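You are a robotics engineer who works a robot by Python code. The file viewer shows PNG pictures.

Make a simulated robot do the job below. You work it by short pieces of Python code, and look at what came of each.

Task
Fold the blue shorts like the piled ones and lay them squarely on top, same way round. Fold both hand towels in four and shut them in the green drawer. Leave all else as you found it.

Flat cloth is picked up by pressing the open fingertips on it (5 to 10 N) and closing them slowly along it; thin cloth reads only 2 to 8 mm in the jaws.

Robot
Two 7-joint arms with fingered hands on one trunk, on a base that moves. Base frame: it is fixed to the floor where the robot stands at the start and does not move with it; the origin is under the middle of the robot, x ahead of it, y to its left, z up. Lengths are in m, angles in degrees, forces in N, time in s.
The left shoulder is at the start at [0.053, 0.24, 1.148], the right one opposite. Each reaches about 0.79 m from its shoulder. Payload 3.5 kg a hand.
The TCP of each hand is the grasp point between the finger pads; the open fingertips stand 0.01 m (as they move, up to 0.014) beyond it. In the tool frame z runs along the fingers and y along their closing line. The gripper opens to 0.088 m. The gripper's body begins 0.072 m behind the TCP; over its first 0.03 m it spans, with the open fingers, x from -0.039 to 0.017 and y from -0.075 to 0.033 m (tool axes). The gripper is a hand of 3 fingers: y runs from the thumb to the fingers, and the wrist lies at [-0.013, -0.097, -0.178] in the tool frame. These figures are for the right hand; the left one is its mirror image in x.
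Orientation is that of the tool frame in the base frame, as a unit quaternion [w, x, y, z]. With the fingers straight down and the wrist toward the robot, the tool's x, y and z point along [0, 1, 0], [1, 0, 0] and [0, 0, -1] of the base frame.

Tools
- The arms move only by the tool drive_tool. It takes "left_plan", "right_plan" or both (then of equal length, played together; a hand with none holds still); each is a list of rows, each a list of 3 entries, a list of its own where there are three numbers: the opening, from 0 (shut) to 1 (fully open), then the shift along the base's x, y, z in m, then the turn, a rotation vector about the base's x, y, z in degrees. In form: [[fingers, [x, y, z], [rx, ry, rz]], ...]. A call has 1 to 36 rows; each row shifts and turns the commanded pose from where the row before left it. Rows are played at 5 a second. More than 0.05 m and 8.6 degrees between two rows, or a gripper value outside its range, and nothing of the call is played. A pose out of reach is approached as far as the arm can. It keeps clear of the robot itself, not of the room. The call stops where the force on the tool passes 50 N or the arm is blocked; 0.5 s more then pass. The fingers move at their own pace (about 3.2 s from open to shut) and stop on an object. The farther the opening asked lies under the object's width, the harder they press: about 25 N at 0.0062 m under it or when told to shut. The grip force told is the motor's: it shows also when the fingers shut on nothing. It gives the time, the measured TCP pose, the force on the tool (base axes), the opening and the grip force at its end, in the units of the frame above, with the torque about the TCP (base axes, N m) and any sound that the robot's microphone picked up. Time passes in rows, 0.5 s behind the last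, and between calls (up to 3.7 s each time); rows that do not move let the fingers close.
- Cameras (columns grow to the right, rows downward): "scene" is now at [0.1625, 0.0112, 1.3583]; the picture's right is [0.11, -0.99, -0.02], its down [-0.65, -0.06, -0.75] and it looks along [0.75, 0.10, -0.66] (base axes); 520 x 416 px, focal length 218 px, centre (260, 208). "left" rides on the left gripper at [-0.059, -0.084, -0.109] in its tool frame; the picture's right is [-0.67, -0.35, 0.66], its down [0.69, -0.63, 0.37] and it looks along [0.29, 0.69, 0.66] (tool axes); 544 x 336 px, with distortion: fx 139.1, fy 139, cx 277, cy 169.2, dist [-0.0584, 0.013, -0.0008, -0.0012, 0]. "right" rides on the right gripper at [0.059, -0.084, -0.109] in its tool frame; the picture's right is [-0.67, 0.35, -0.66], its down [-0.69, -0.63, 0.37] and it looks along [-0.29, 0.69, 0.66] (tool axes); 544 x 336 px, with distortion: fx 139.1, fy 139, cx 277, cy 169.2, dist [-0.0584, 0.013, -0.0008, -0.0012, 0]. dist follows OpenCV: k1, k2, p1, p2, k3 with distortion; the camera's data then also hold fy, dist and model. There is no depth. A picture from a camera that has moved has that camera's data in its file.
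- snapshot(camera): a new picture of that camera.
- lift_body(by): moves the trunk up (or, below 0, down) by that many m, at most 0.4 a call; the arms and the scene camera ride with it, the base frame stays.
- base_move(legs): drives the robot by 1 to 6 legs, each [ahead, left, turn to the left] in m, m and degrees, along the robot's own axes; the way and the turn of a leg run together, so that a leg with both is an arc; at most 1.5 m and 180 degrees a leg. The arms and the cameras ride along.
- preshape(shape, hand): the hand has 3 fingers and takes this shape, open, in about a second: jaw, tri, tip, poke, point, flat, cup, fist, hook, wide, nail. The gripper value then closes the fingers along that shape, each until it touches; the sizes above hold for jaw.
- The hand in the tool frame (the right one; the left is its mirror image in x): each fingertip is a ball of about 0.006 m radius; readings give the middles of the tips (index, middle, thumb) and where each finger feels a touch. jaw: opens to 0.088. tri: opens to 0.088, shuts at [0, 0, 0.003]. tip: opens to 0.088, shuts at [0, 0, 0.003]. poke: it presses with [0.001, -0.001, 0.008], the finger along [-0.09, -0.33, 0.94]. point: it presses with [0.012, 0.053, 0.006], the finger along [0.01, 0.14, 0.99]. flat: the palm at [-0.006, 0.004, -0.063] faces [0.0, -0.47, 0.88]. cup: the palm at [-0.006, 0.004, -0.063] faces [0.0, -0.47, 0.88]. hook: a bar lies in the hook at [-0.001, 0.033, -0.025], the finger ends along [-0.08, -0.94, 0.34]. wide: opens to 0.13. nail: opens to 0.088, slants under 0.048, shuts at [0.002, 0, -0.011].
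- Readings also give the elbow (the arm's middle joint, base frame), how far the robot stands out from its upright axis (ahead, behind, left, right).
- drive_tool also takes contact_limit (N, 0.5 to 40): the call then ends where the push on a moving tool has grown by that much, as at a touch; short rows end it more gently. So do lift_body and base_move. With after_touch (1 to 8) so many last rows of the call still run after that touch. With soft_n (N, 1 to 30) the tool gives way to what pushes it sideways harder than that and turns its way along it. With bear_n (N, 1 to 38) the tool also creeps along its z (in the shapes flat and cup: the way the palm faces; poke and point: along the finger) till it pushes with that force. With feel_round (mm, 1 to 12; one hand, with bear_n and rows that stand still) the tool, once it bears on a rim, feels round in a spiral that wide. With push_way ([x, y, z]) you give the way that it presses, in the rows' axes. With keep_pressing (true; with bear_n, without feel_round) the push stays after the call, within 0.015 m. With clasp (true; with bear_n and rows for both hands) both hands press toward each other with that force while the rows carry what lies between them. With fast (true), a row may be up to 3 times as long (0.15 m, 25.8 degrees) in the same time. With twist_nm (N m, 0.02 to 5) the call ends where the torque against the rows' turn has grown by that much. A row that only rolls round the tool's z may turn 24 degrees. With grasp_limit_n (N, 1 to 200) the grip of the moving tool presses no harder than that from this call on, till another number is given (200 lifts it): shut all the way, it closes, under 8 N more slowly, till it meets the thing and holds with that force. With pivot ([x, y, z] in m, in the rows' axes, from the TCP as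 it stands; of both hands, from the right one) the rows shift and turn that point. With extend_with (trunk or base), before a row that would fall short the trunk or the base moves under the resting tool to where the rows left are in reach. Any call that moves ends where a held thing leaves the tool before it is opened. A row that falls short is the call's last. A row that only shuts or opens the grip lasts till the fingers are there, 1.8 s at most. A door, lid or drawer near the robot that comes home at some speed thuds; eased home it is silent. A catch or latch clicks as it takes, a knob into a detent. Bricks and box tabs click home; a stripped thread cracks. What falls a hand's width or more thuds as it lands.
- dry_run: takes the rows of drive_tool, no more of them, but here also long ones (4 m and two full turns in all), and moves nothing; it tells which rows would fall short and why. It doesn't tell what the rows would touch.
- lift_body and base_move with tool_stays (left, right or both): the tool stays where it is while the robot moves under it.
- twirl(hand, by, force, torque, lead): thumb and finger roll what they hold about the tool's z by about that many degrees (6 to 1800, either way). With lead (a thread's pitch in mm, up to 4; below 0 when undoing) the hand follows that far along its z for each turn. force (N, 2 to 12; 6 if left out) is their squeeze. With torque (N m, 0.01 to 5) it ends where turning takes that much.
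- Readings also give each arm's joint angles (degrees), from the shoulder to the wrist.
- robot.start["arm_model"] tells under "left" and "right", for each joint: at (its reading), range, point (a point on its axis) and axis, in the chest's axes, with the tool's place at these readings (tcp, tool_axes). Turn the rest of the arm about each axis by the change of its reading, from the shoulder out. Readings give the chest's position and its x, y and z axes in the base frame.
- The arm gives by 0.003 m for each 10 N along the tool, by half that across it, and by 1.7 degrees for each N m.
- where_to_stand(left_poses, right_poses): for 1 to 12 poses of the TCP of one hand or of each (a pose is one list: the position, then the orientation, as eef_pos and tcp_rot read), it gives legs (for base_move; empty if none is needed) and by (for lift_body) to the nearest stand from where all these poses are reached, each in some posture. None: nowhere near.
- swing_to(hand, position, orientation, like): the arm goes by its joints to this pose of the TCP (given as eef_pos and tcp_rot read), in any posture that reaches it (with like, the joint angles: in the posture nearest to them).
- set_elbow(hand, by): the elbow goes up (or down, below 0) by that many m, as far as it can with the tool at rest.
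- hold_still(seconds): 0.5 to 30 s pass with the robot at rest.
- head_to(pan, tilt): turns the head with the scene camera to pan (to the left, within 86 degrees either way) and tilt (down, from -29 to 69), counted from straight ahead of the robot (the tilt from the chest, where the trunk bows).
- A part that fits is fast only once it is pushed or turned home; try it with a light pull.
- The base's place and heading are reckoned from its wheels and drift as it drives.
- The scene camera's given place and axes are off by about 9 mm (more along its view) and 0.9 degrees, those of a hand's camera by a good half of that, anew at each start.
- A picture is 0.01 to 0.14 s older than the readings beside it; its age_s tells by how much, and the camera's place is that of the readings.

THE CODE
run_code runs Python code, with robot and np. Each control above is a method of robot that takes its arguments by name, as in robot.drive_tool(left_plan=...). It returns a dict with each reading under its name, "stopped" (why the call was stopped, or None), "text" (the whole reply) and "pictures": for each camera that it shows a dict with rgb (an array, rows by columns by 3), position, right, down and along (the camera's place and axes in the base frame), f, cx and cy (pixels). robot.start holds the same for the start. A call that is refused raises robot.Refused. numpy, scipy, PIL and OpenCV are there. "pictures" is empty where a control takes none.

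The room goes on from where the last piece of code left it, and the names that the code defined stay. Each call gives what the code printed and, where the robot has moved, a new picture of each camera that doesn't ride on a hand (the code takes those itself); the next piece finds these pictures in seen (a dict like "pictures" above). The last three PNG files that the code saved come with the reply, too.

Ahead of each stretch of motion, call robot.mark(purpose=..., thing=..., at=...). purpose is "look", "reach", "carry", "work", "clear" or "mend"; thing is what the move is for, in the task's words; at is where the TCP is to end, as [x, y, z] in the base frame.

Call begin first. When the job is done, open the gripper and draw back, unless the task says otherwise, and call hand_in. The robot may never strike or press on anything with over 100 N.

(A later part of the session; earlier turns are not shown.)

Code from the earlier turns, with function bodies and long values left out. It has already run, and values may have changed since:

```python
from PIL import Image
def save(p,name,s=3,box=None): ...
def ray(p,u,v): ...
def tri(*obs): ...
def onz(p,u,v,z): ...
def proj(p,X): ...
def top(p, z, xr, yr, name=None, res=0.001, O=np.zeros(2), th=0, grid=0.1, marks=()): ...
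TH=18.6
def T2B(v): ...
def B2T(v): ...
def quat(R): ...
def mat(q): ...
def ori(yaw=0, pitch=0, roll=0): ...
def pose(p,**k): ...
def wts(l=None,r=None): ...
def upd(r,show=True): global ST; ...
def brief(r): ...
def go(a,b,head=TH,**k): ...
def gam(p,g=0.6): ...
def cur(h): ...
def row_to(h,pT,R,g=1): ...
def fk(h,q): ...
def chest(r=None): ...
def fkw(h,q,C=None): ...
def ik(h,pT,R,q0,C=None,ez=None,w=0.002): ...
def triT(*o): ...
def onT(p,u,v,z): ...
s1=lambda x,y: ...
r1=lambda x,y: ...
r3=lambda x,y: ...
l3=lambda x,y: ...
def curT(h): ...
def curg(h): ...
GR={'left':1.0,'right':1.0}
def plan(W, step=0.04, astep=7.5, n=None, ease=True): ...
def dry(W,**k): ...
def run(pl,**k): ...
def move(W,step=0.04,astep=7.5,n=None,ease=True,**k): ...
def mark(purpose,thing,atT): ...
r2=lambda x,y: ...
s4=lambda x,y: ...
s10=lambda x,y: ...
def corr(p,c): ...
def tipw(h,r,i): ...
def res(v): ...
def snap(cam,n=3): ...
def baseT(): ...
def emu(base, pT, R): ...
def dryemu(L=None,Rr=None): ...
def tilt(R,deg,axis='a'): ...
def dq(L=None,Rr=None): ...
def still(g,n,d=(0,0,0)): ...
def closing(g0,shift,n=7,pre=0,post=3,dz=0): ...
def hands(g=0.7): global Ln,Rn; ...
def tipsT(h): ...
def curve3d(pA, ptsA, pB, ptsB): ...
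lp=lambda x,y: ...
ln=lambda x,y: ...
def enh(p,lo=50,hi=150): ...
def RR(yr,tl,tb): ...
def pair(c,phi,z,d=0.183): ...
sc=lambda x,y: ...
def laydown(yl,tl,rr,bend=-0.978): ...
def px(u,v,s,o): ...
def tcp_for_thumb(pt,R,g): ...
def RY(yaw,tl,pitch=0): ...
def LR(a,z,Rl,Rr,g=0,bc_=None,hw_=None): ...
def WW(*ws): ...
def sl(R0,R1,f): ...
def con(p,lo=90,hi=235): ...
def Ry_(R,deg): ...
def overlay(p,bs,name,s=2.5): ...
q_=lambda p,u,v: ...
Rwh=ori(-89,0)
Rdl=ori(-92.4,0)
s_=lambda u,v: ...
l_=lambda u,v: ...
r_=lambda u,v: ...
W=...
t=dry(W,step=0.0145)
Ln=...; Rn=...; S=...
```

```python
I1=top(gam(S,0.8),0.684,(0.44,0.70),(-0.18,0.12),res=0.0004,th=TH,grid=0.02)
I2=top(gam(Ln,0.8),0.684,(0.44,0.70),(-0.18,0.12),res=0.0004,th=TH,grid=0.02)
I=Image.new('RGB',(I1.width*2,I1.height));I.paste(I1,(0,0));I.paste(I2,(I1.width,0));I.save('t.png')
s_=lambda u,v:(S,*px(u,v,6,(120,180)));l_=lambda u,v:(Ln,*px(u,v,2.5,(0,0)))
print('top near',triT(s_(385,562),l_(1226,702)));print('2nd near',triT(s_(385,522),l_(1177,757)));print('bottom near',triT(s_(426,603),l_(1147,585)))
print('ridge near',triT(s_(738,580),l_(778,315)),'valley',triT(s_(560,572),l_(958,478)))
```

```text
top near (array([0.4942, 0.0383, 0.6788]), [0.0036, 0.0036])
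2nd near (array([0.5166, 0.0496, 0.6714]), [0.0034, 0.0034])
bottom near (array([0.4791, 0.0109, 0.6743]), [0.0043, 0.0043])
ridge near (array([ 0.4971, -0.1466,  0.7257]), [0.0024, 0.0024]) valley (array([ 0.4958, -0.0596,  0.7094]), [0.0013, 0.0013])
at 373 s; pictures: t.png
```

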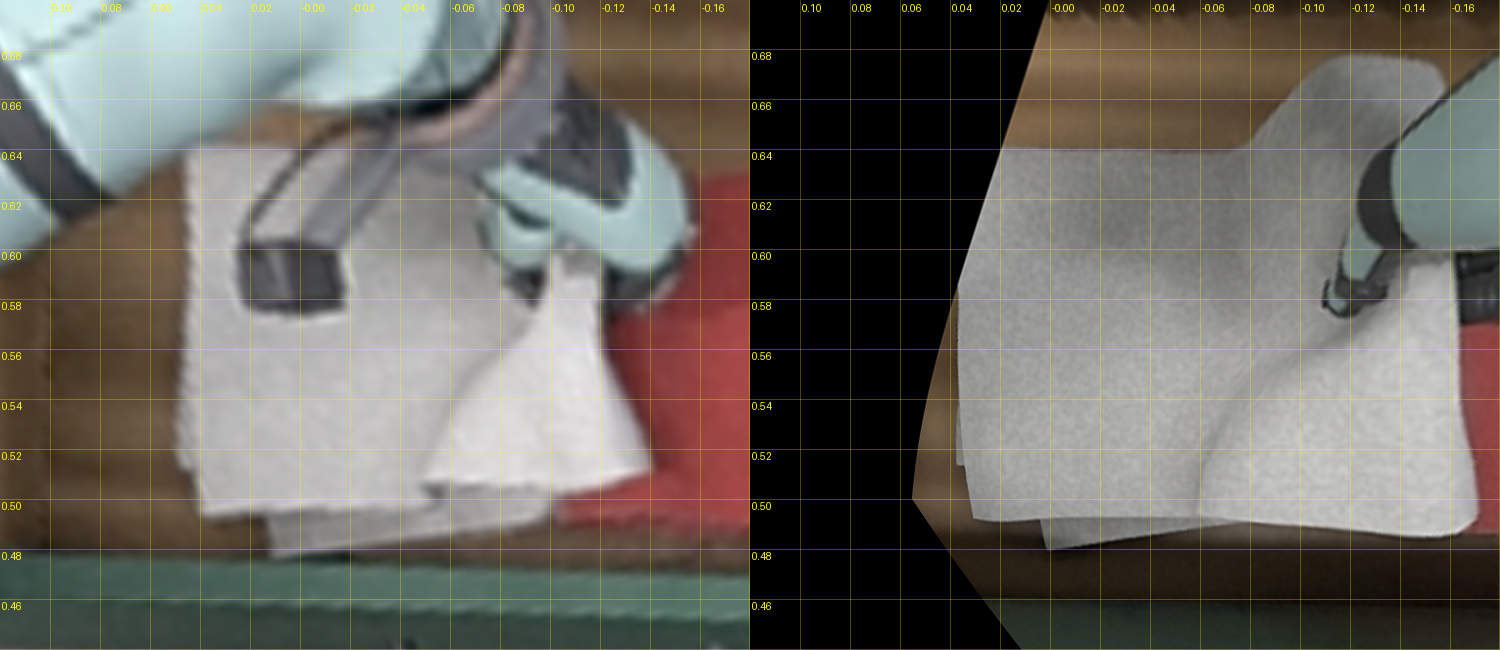

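```python
W={'left':[([0.561,-0.16,0.733],ori(-92.4,-22),0),([0.559,-0.205,0.728],ori(-92.4,-20),0)]}
t=dry({'left':W['left']+[([0.557,-0.245,0.718],ori(-92.4,-18),0),([0.556,-0.266,0.725],ori(-92.4,-5),0),([0.556,-0.275,0.80],ori(-92.4,0),0)]},step=0.012)
if t.startswith('every'):
    mark('carry','white hand towel',[0.557,-0.245,0.718]);move(W,step=0.011)
    S=snap('scene',4);Ln=snap('left',3);Rn=snap('right',3)
    save(gam(S,0.8),'s.png',6,(140,180,350,330));save(gam(Ln,0.8),'l.png',2.5);save(gam(Rn,0.8),'r.png',8,(170,70,310,210))
```

```text
22 rows: every row is in reach
t 375.0 stopped None
left T [ 0.5593 -0.2051  0.7284] F [1.1 3.1 0.5] open 0.0046 grip 24.8 elb [0.431 0.077 0.94 ] q [43.2, 29.9, -55.2, 98.4, 80.2, -92.0, -0.2]
right T [ 0.5597 -0.431   0.9497] F [0.  1.  0.6] open 0.0421 grip 0.0 elb [ 0.363 -0.765  1.134] q [55.6, 77.9, -49.8, 124.4, -92.1, 57.8, 135.5]
   left joints allow a turn about the tool's z of : [230.0, -120.0]
at 375 s; pictures: scene, s.png, l.png, r.png
```

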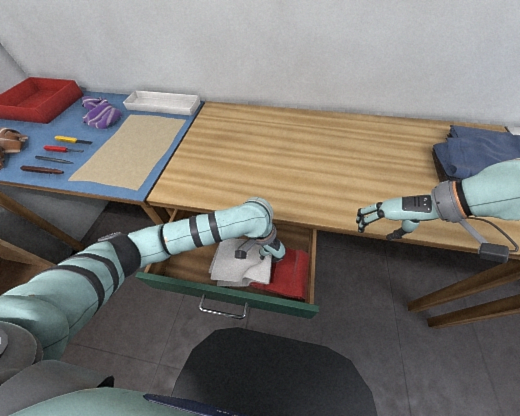

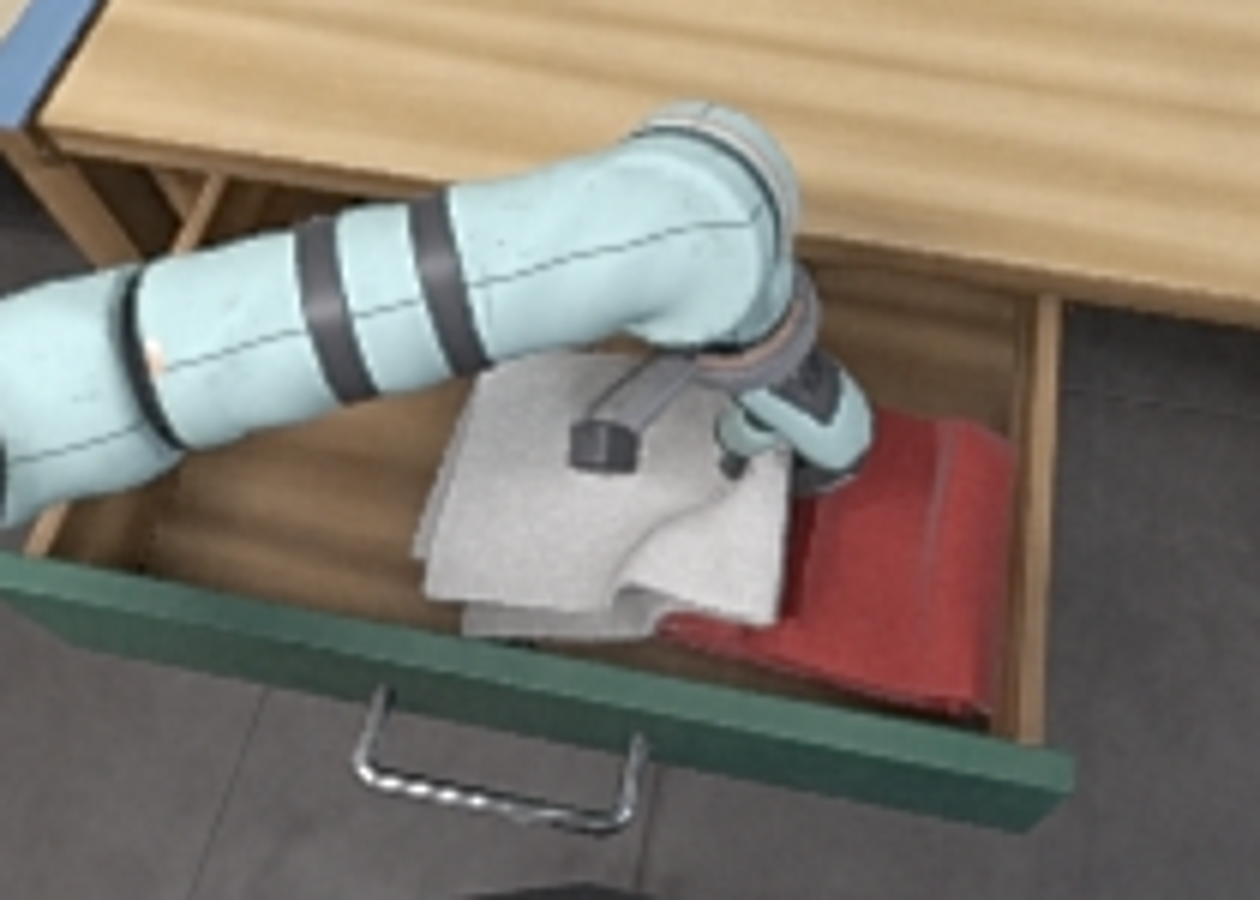

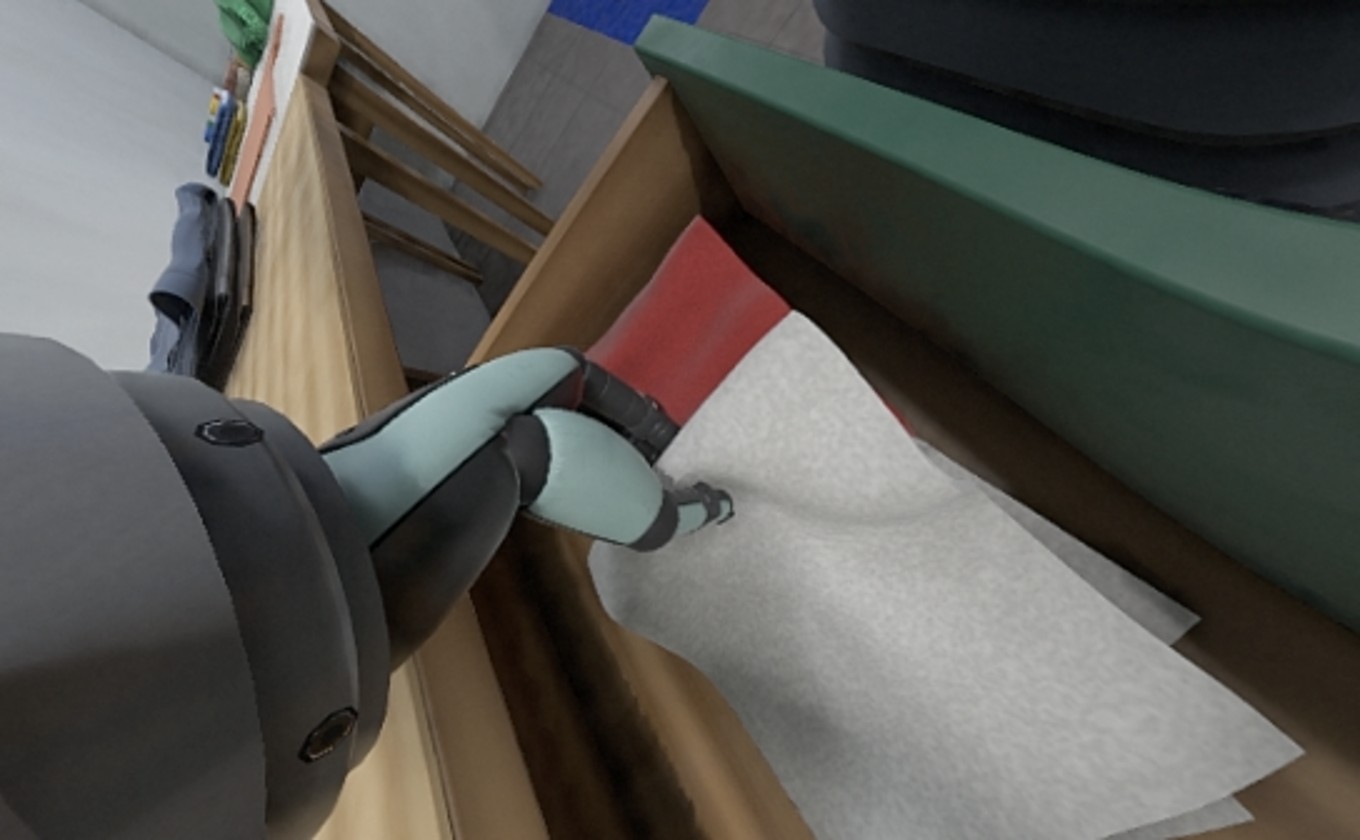

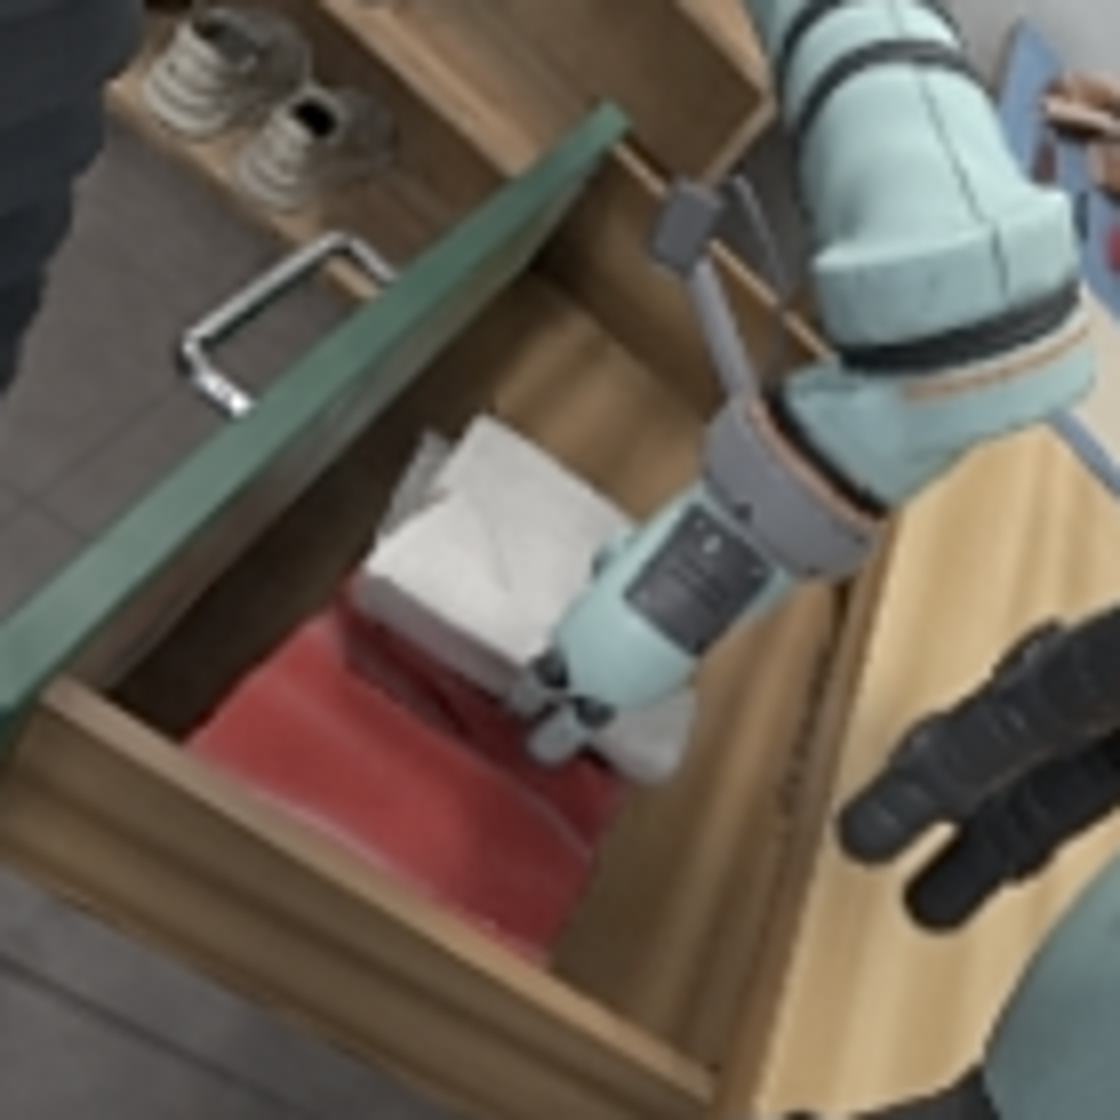

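```python
for pm in (-65,-55,-45):
    W={'left':[([0.56,-0.18,0.765],ori(-92.4,-28),0),([0.563,-0.10,0.835],ori(-92.4,(pm-28)/2),0),([0.567,-0.01,0.885],ori(-92.4,pm),0)]}
    t=dry({'left':W['left']+[([0.57,0.05,0.83],ori(-92.4,pm),0),([0.567,-0.045,0.76],ori(-92.4,pm+5),0),([0.565,-0.07,0.705],ori(-92.4,-30),0)]},step=0.03)
    if t.startswith('every'): break
print(pm)
if t.startswith('every'):
    mark('mend','white hand towel',[0.567,-0.01,0.885]);move(W,step=0.016,astep=4)
    S=snap('scene',4);Ln=snap('left',3);Rn=snap('right',3)
    save(gam(S,0.8),'s.png',6,(120,160,340,330));save(gam(Ln,0.8),'l.png',2.5);save(gam(Rn,0.8),'r.png',7,(170,50,330,210))
```

```text
22 rows: every row is in reach
-65
t 379.2 stopped None
left T [ 0.5672 -0.0092  0.8851] F [ 0.7  0.3 -1.2] open 0.0037 grip 25.4 elb [0.495 0.141 1.113] q [74.2, 54.2, -78.2, 115.7, 119.8, -134.8, 37.4]
right T [ 0.5597 -0.4308  0.9497] F [0.  0.9 0.5] open 0.0421 grip 0.1 elb [ 0.363 -0.765  1.134] q [55.5, 77.8, -49.9, 124.3, -92.1, 57.7, 135.5]
   left joints allow a turn about the tool's z of : [70.0, -110.0]
at 379 s; pictures: scene, s.png, l.png, r.png
```

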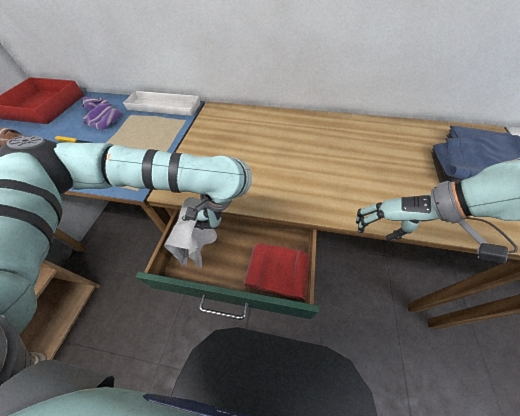

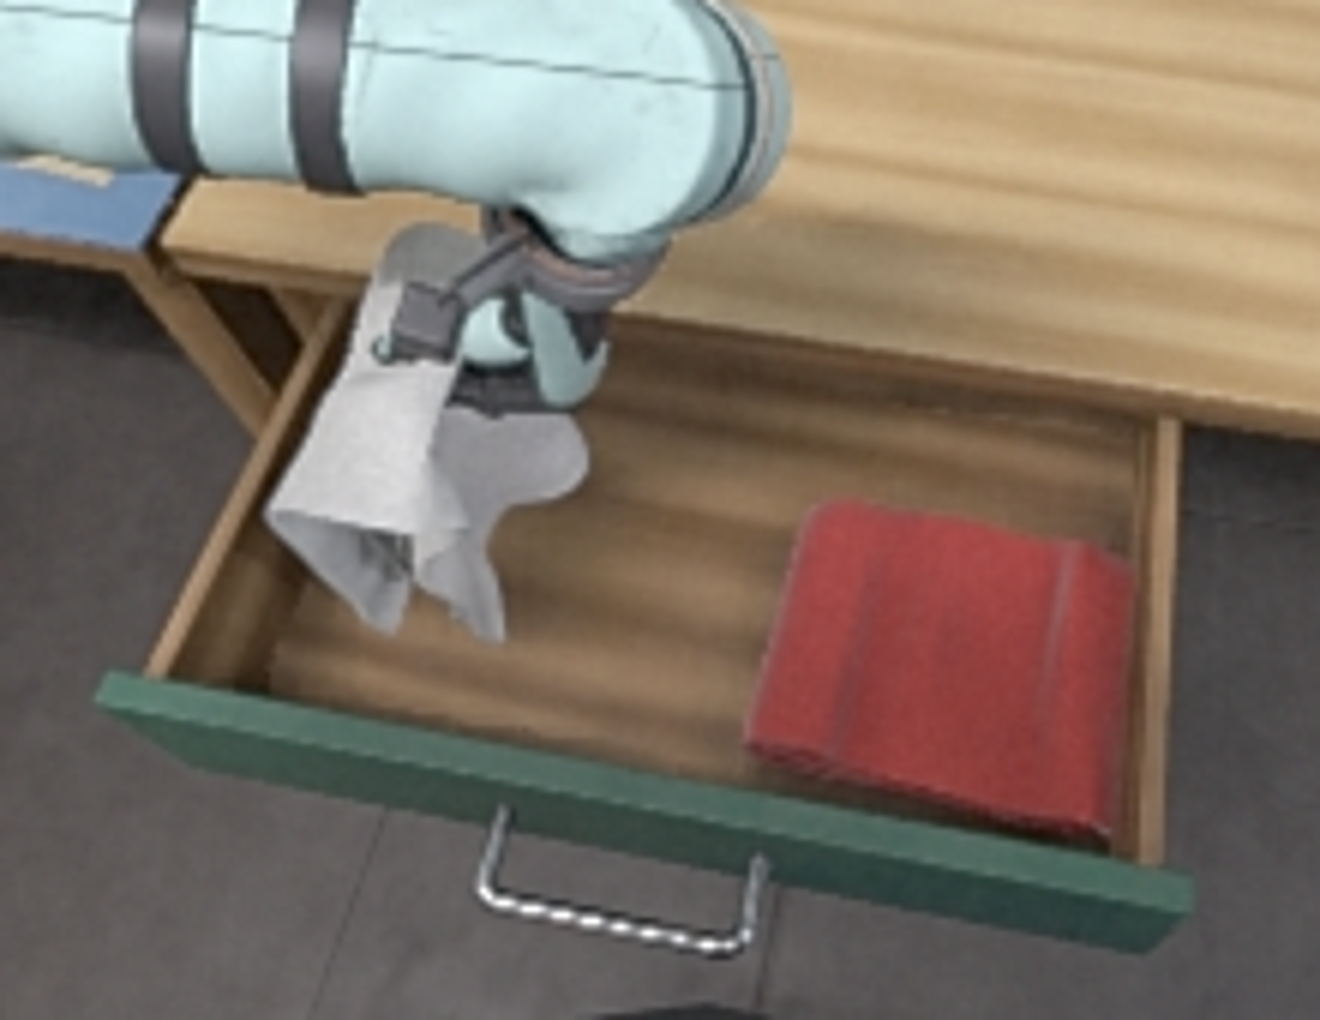

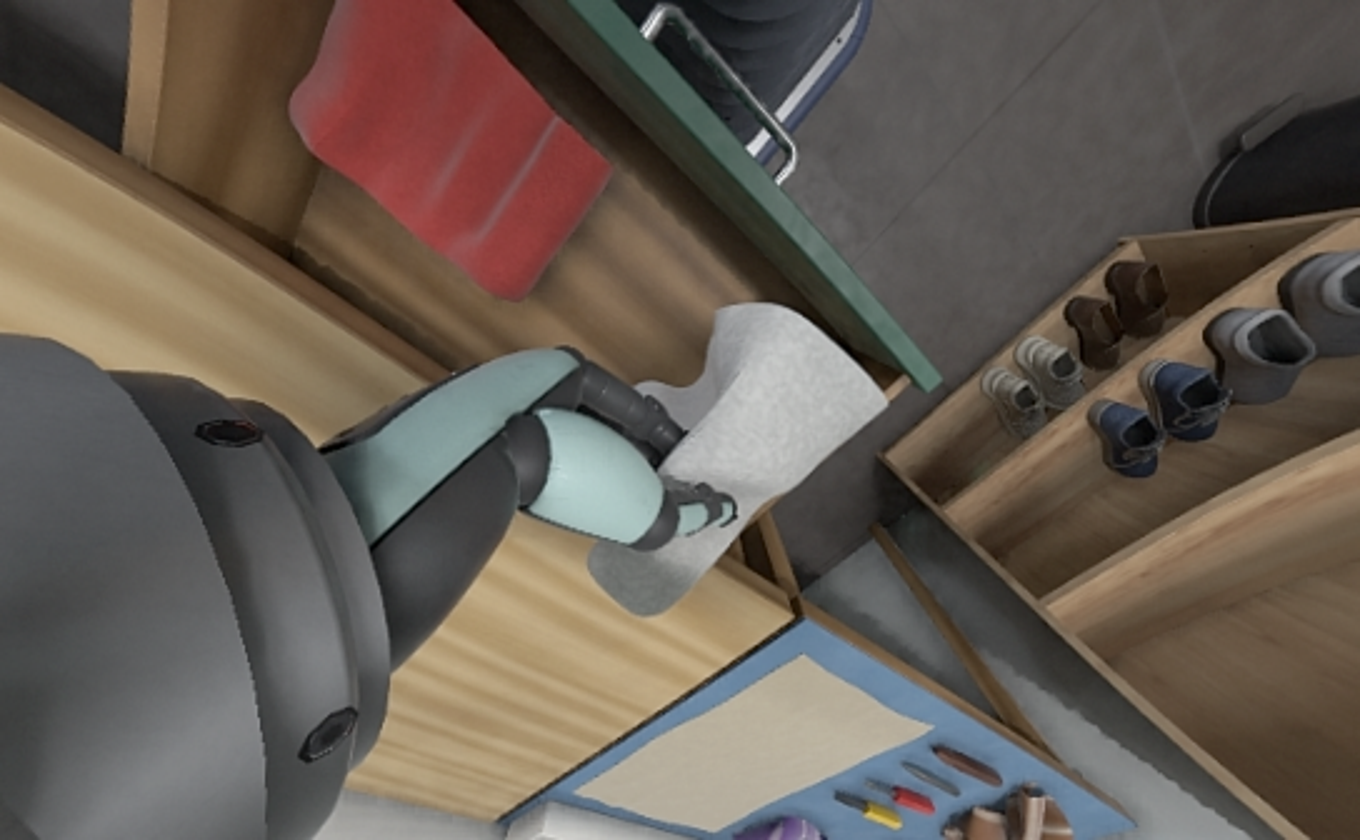

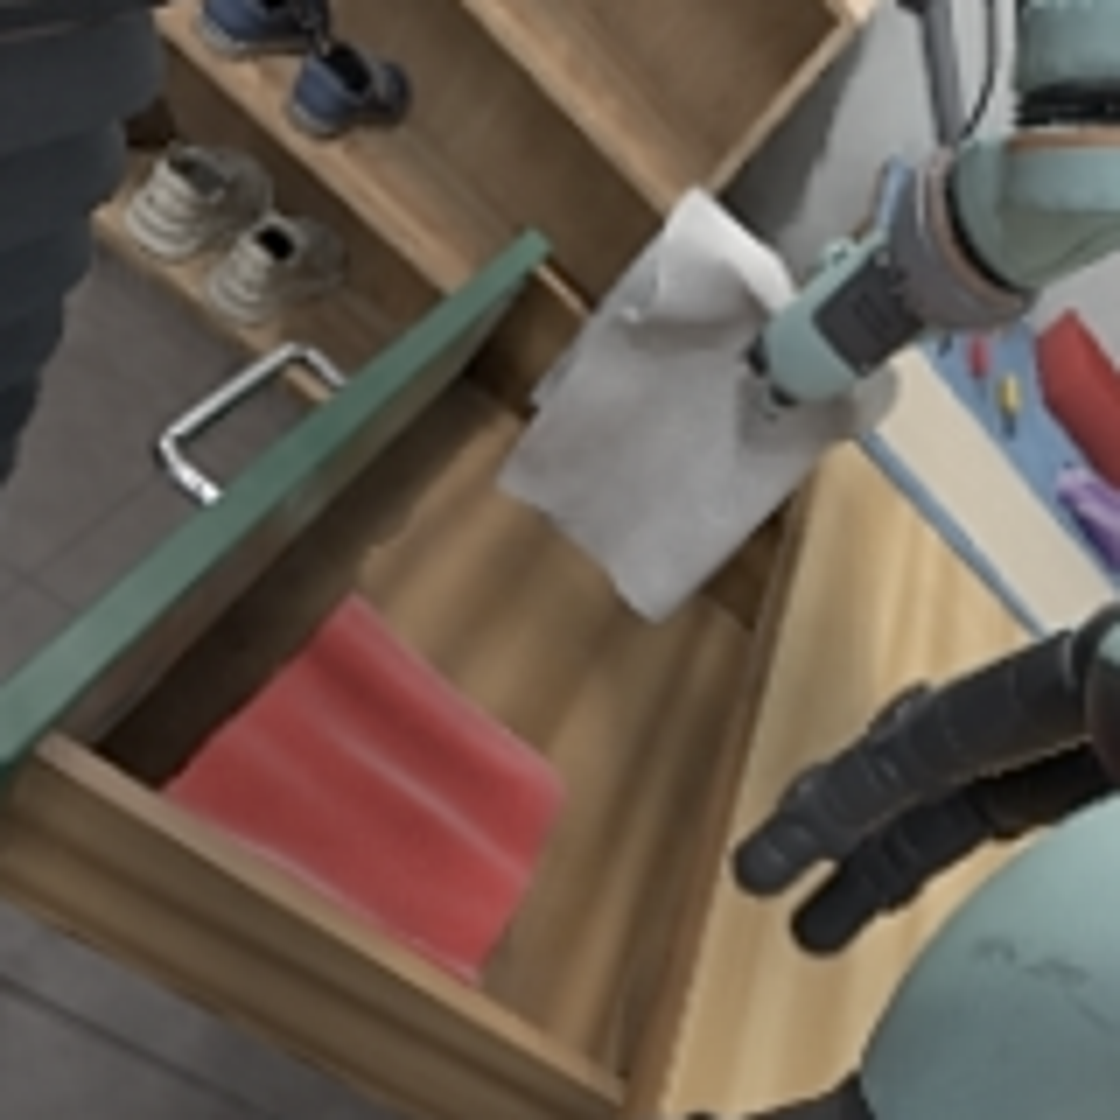

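```python
print(curT('left'),curT('right'))
```

```text
[ 0.56719362 -0.00919179  0.8851    ] [ 0.55971767 -0.4308301   0.9497    ]
at 379 s; pictures: none, as the robot has not moved
```

```python
S=snap('scene',4);Rn=snap('right',3);Ln=snap('left',3)
save(S,'s.png',6,(120,160,340,340))
save(gam(Rn,0.8),'r.png',7,(170,30,350,170))
save(gam(Ln,0.8),'l.png',2.5)
```

```text
at 382 s; pictures: s.png, r.png, l.png
```

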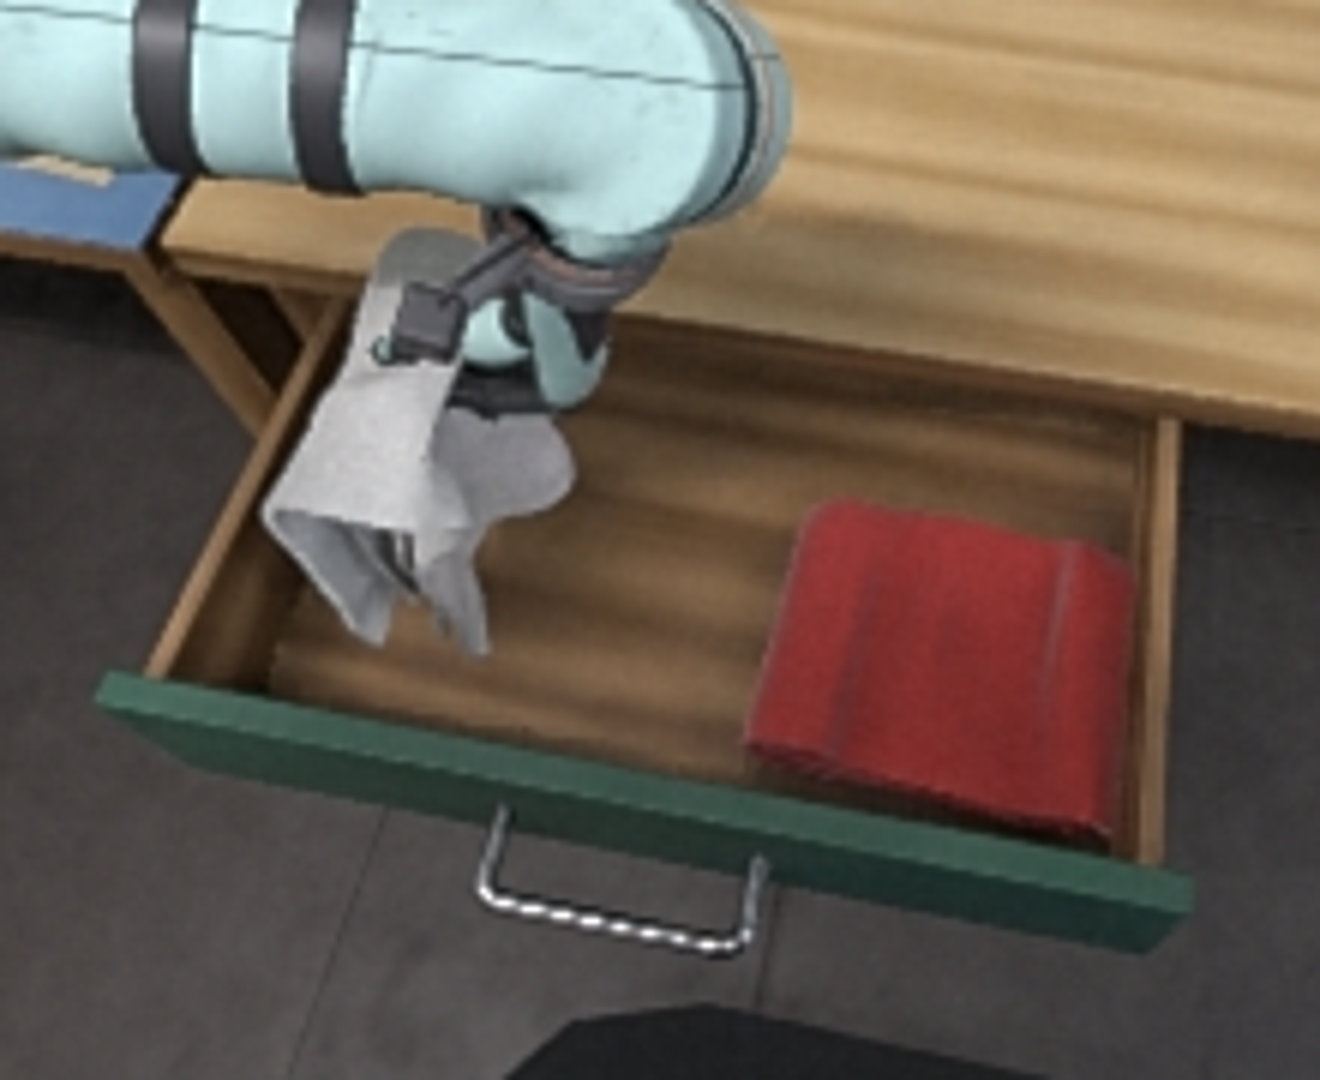

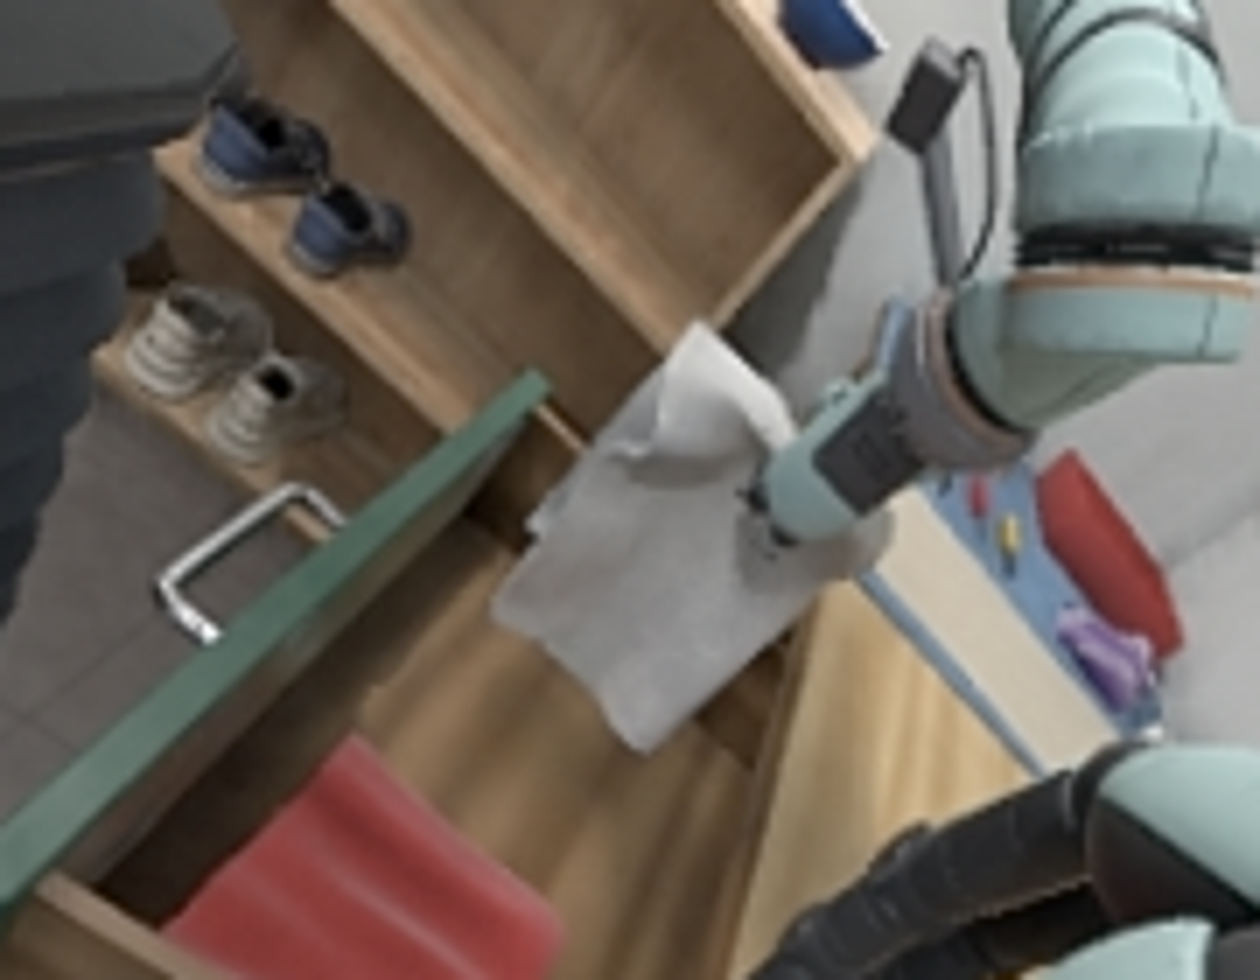

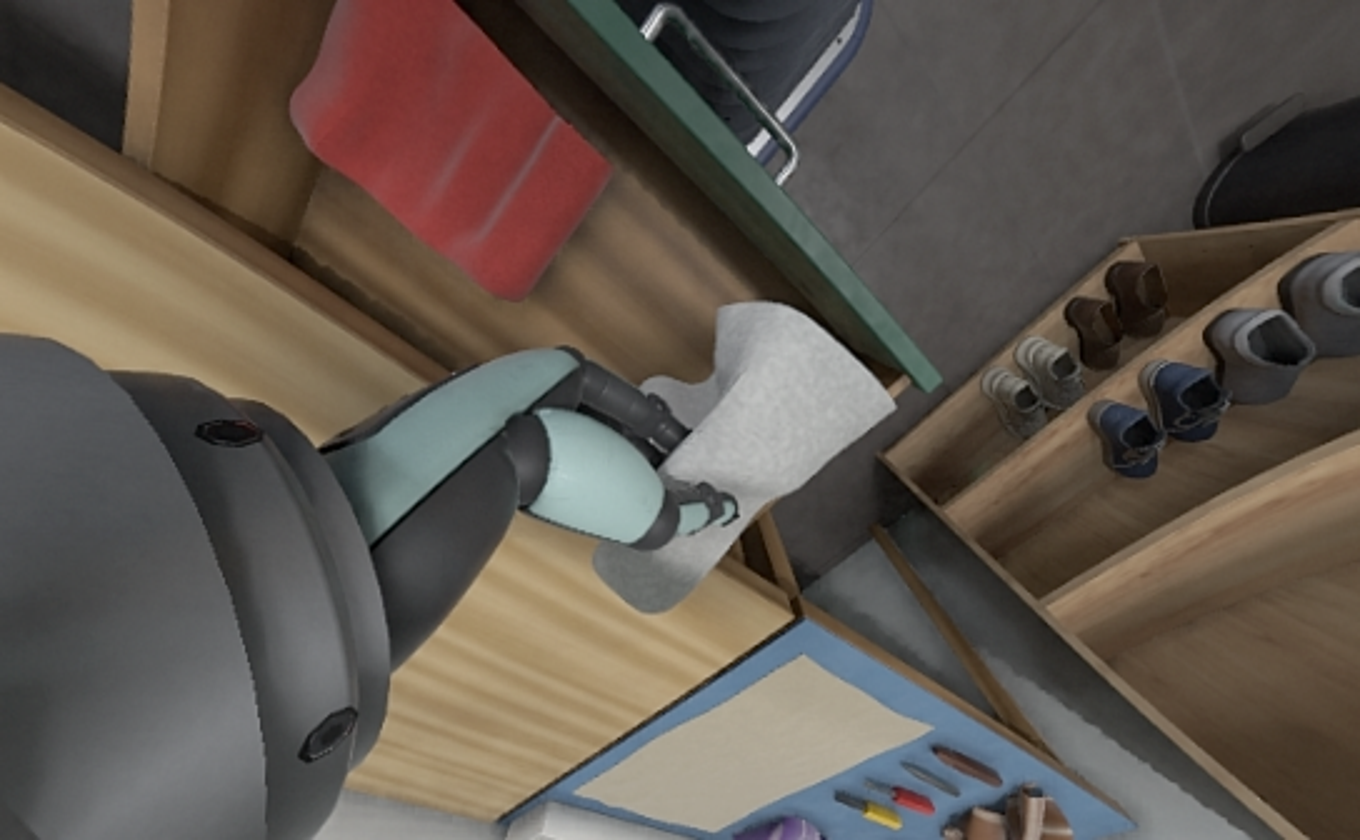

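```python
def t2(s,r): return triT((S,*px(*s,6,(120,160))),(Rn,*px(*r,7,(170,30))))
print('lead near',t2((487,655),(492,612)))
print('lead far',t2((575,470),(645,752)))
print('rear near',t2((378,642),(530,525)))
print('top near corner',t2((265,512),(698,320)))
print('top near 2',t2((420,563),(612,452)))
top(S,0.68,(0.42,0.72),(-0.38,0.16),'t.png',res=0.0005,th=TH,grid=0.05)
```

```text
lead near (array([ 0.5074, -0.0183,  0.7134]), [0.0002, 0.0002])
lead far (array([ 0.6164, -0.0336,  0.7153]), [0.0039, 0.0039])
rear near (array([0.4957, 0.0232, 0.7465]), [0.0004, 0.0004])
top near corner (array([0.4957, 0.0216, 0.8893]), [0.0022, 0.0022])
top near 2 (array([ 0.5039, -0.02  ,  0.8308]), [0.0002, 0.0002])
at 382 s; pictures: t.png
```

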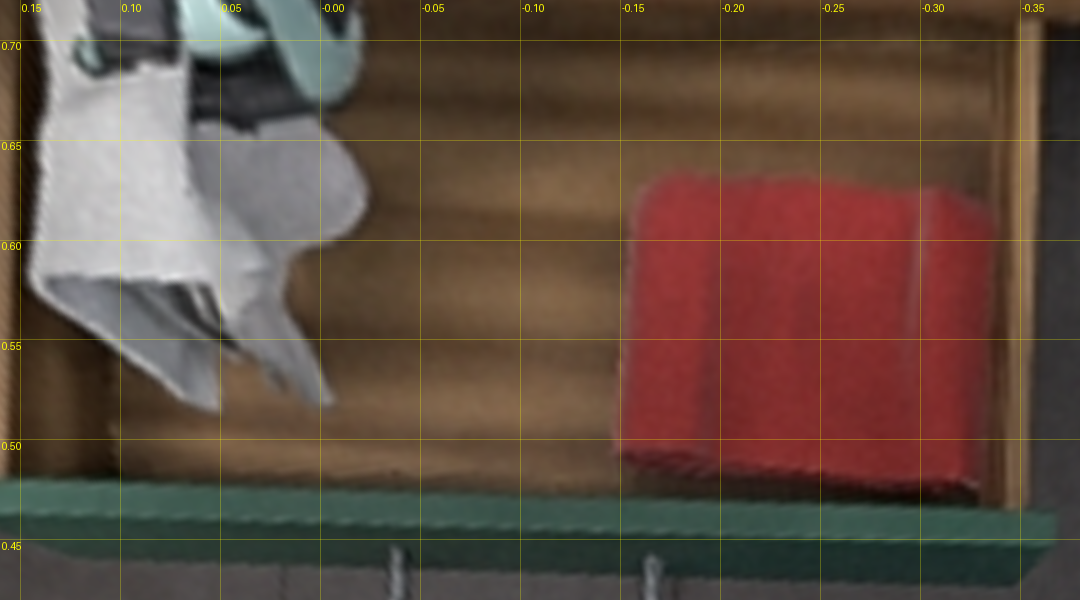

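```python
Ra=ori(-92.4,-65)
W1={'left':[((0.570,0.05,0.875),Ra,0),((0.572,0.09,0.858),Ra,0),((0.571,0.07,0.838),Ra,0),((0.569,0.03,0.822),Ra,0),((0.568,-0.01,0.795),Ra,0)]}
dry(W1,step=0.02)
W2={'left':W1['left']+[((0.566,-0.05,0.76),ori(-92.4,-60),0),((0.565,-0.085,0.725),ori(-92.4,-45),0),((0.564,-0.11,0.705),ori(-92.4,-30),0)]}
dry(W2,step=0.03)
print(GR)
```

```text
13 rows: every row is in reach
15 rows: every row is in reach
{'left': 0.0, 'right': 0.5}
at 382 s; pictures: scene
```

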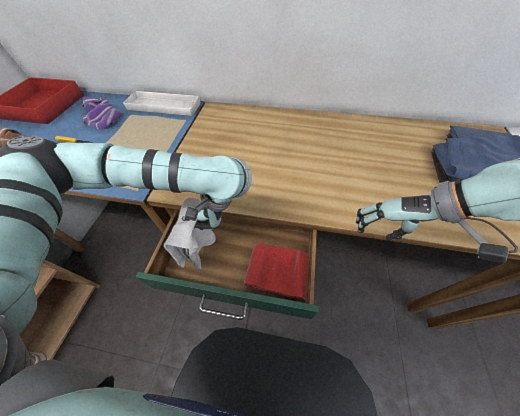

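```python
mark('carry','white hand towel',(0.568,-0.01,0.795))
r=move(W1,step=0.016)
print(r['stopped'],curT('left'))
S=snap('scene',4);Rn=snap('right',3);Ln=snap('left',3)
save(S,'s.png',7,(130,190,280,310))
save(gam(Rn,0.8),'r.png',8,(170,50,310,170))
save(gam(Ln,0.8),'l.png',4,(150,40,450,280))
```

```text
t 385.8 stopped None
left T [ 0.5675 -0.0107  0.7944] F [-0.1  1.5  0.1] open 0.0032 grip 25.1 elb [0.477 0.129 1.037] q [60.5, 46.8, -75.7, 106.1, 102.0, -130.7, 30.2]
right T [ 0.5597 -0.431   0.9498] F [0.3 0.7 0.4] open 0.0421 grip 0.1 elb [ 0.363 -0.765  1.134] q [55.6, 78.0, -49.8, 124.4, -92.1, 57.7, 135.6]
   left joints allow a turn about the tool's z of : [80.0, -70.0]
None [ 0.56753719 -0.01067905  0.7944    ]
at 386 s; pictures: scene, s.png, r.png, l.png
```

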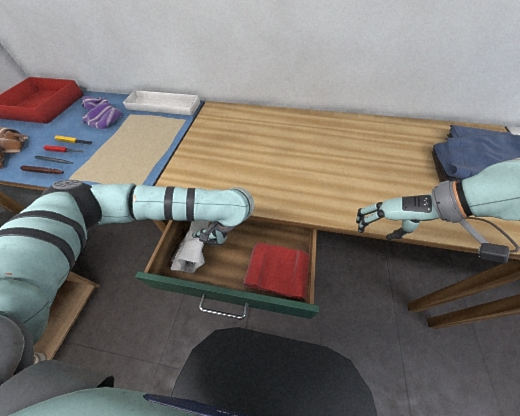

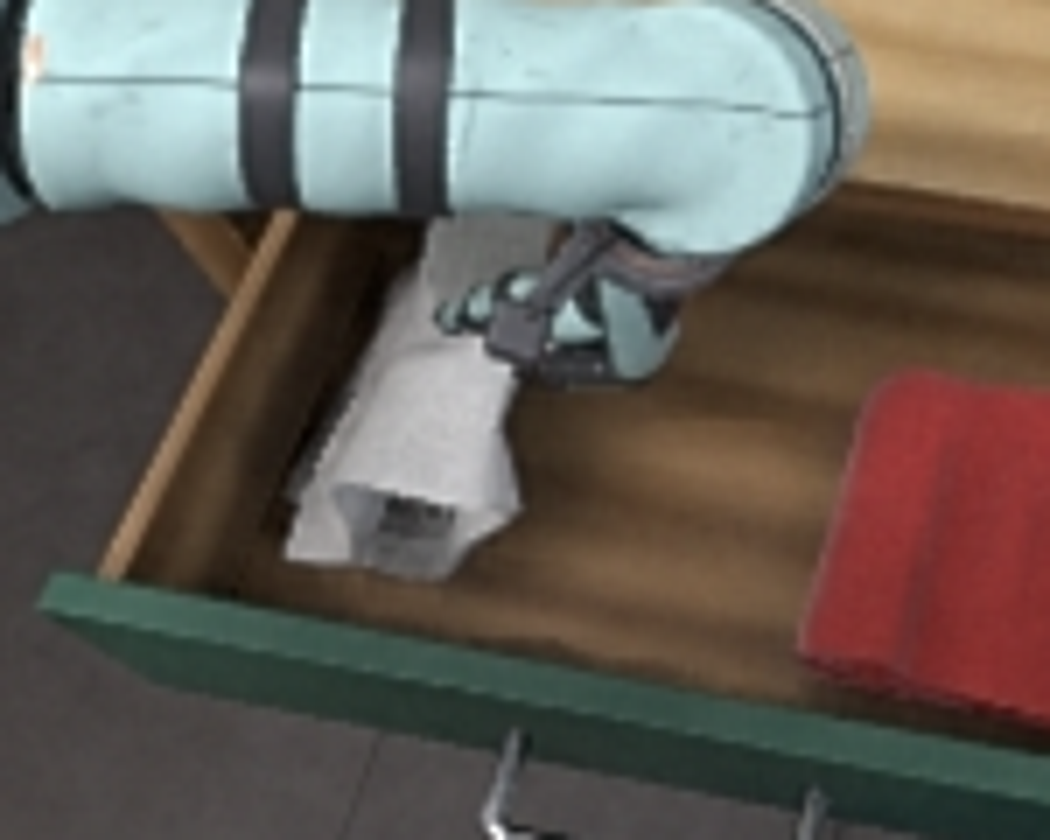

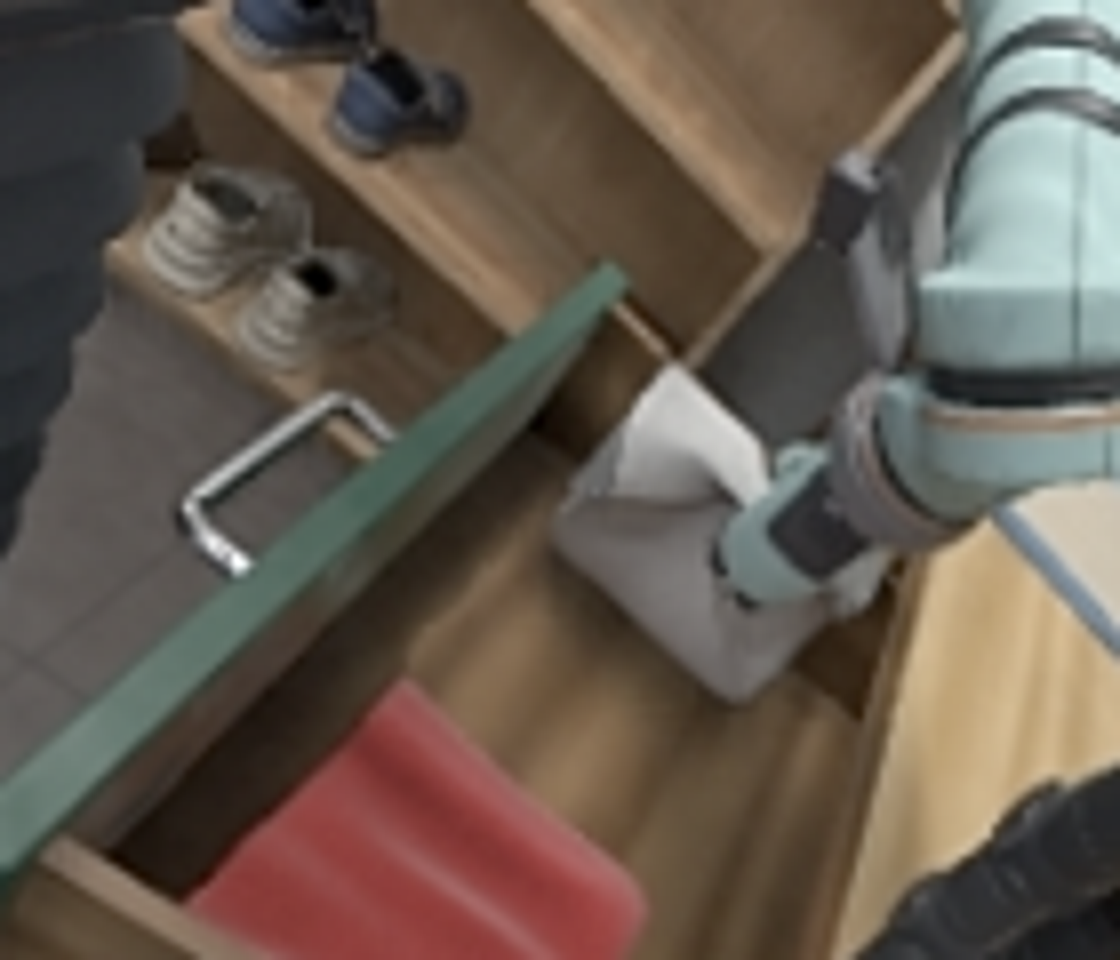

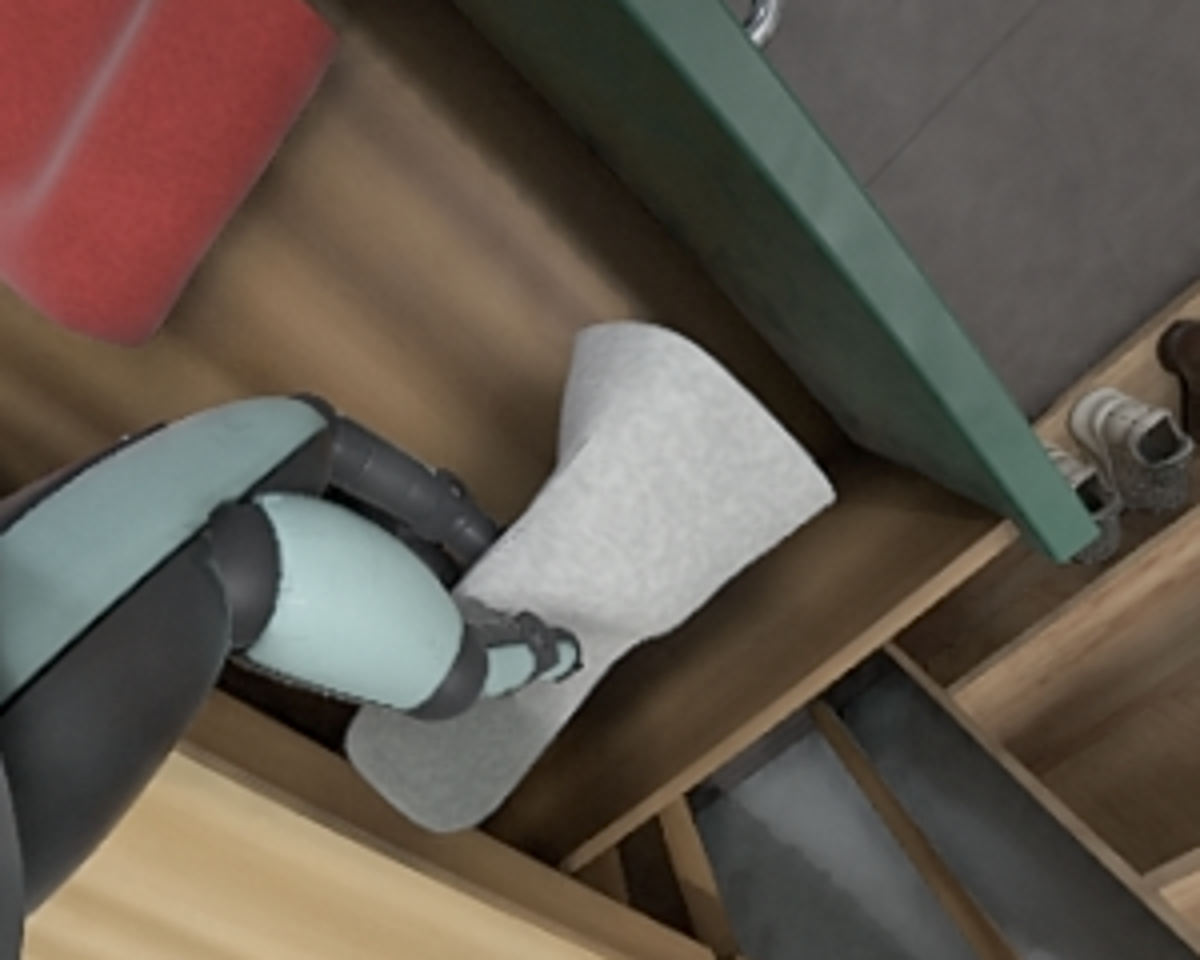

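```python
print('hem near top',onT(S,*px(287,557,7,(130,190)),0.688),'under',onT(S,*px(288,495,7,(130,190)),0.68))
mark('carry','white hand towel',(0.564,-0.095,0.715))
r=move({'left':[((0.566,-0.048,0.762),ori(-92.4,-60),0),((0.565,-0.078,0.732),ori(-92.4,-48),0),((0.564,-0.095,0.715),ori(-92.4,-36),0)]},step=0.016,astep=5)
S=snap('scene',4);Rn=snap('right',3);Ln=snap('left',3)
save(S,'s.png',7,(150,200,320,310))
save(gam(Rn,0.8),'r.png',8,(170,70,310,200))
save(gam(Ln,0.8),'l.png',4,(150,40,450,280))
```

```text
hem near top [0.4998 0.0826 0.688 ] under [0.53   0.0975 0.68  ]
t 388.5 stopped None
left T [ 0.5652 -0.0947  0.7146] F [-0.2  1.4  0. ] open 0.0023 grip 25.4 elb [0.43  0.122 0.967] q [44.3, 40.2, -60.2, 99.8, 82.1, -99.6, 1.8]
right T [ 0.5597 -0.431   0.9496] F [0.3 0.6 0.3] open 0.0421 grip 0.0 elb [ 0.363 -0.765  1.134] q [55.5, 77.8, -49.9, 124.3, -92.1, 57.7, 135.5]
   left joints allow a turn about the tool's z of : [240.0, -150.0]
at 388 s; pictures: scene, s.png, r.png, l.png
```

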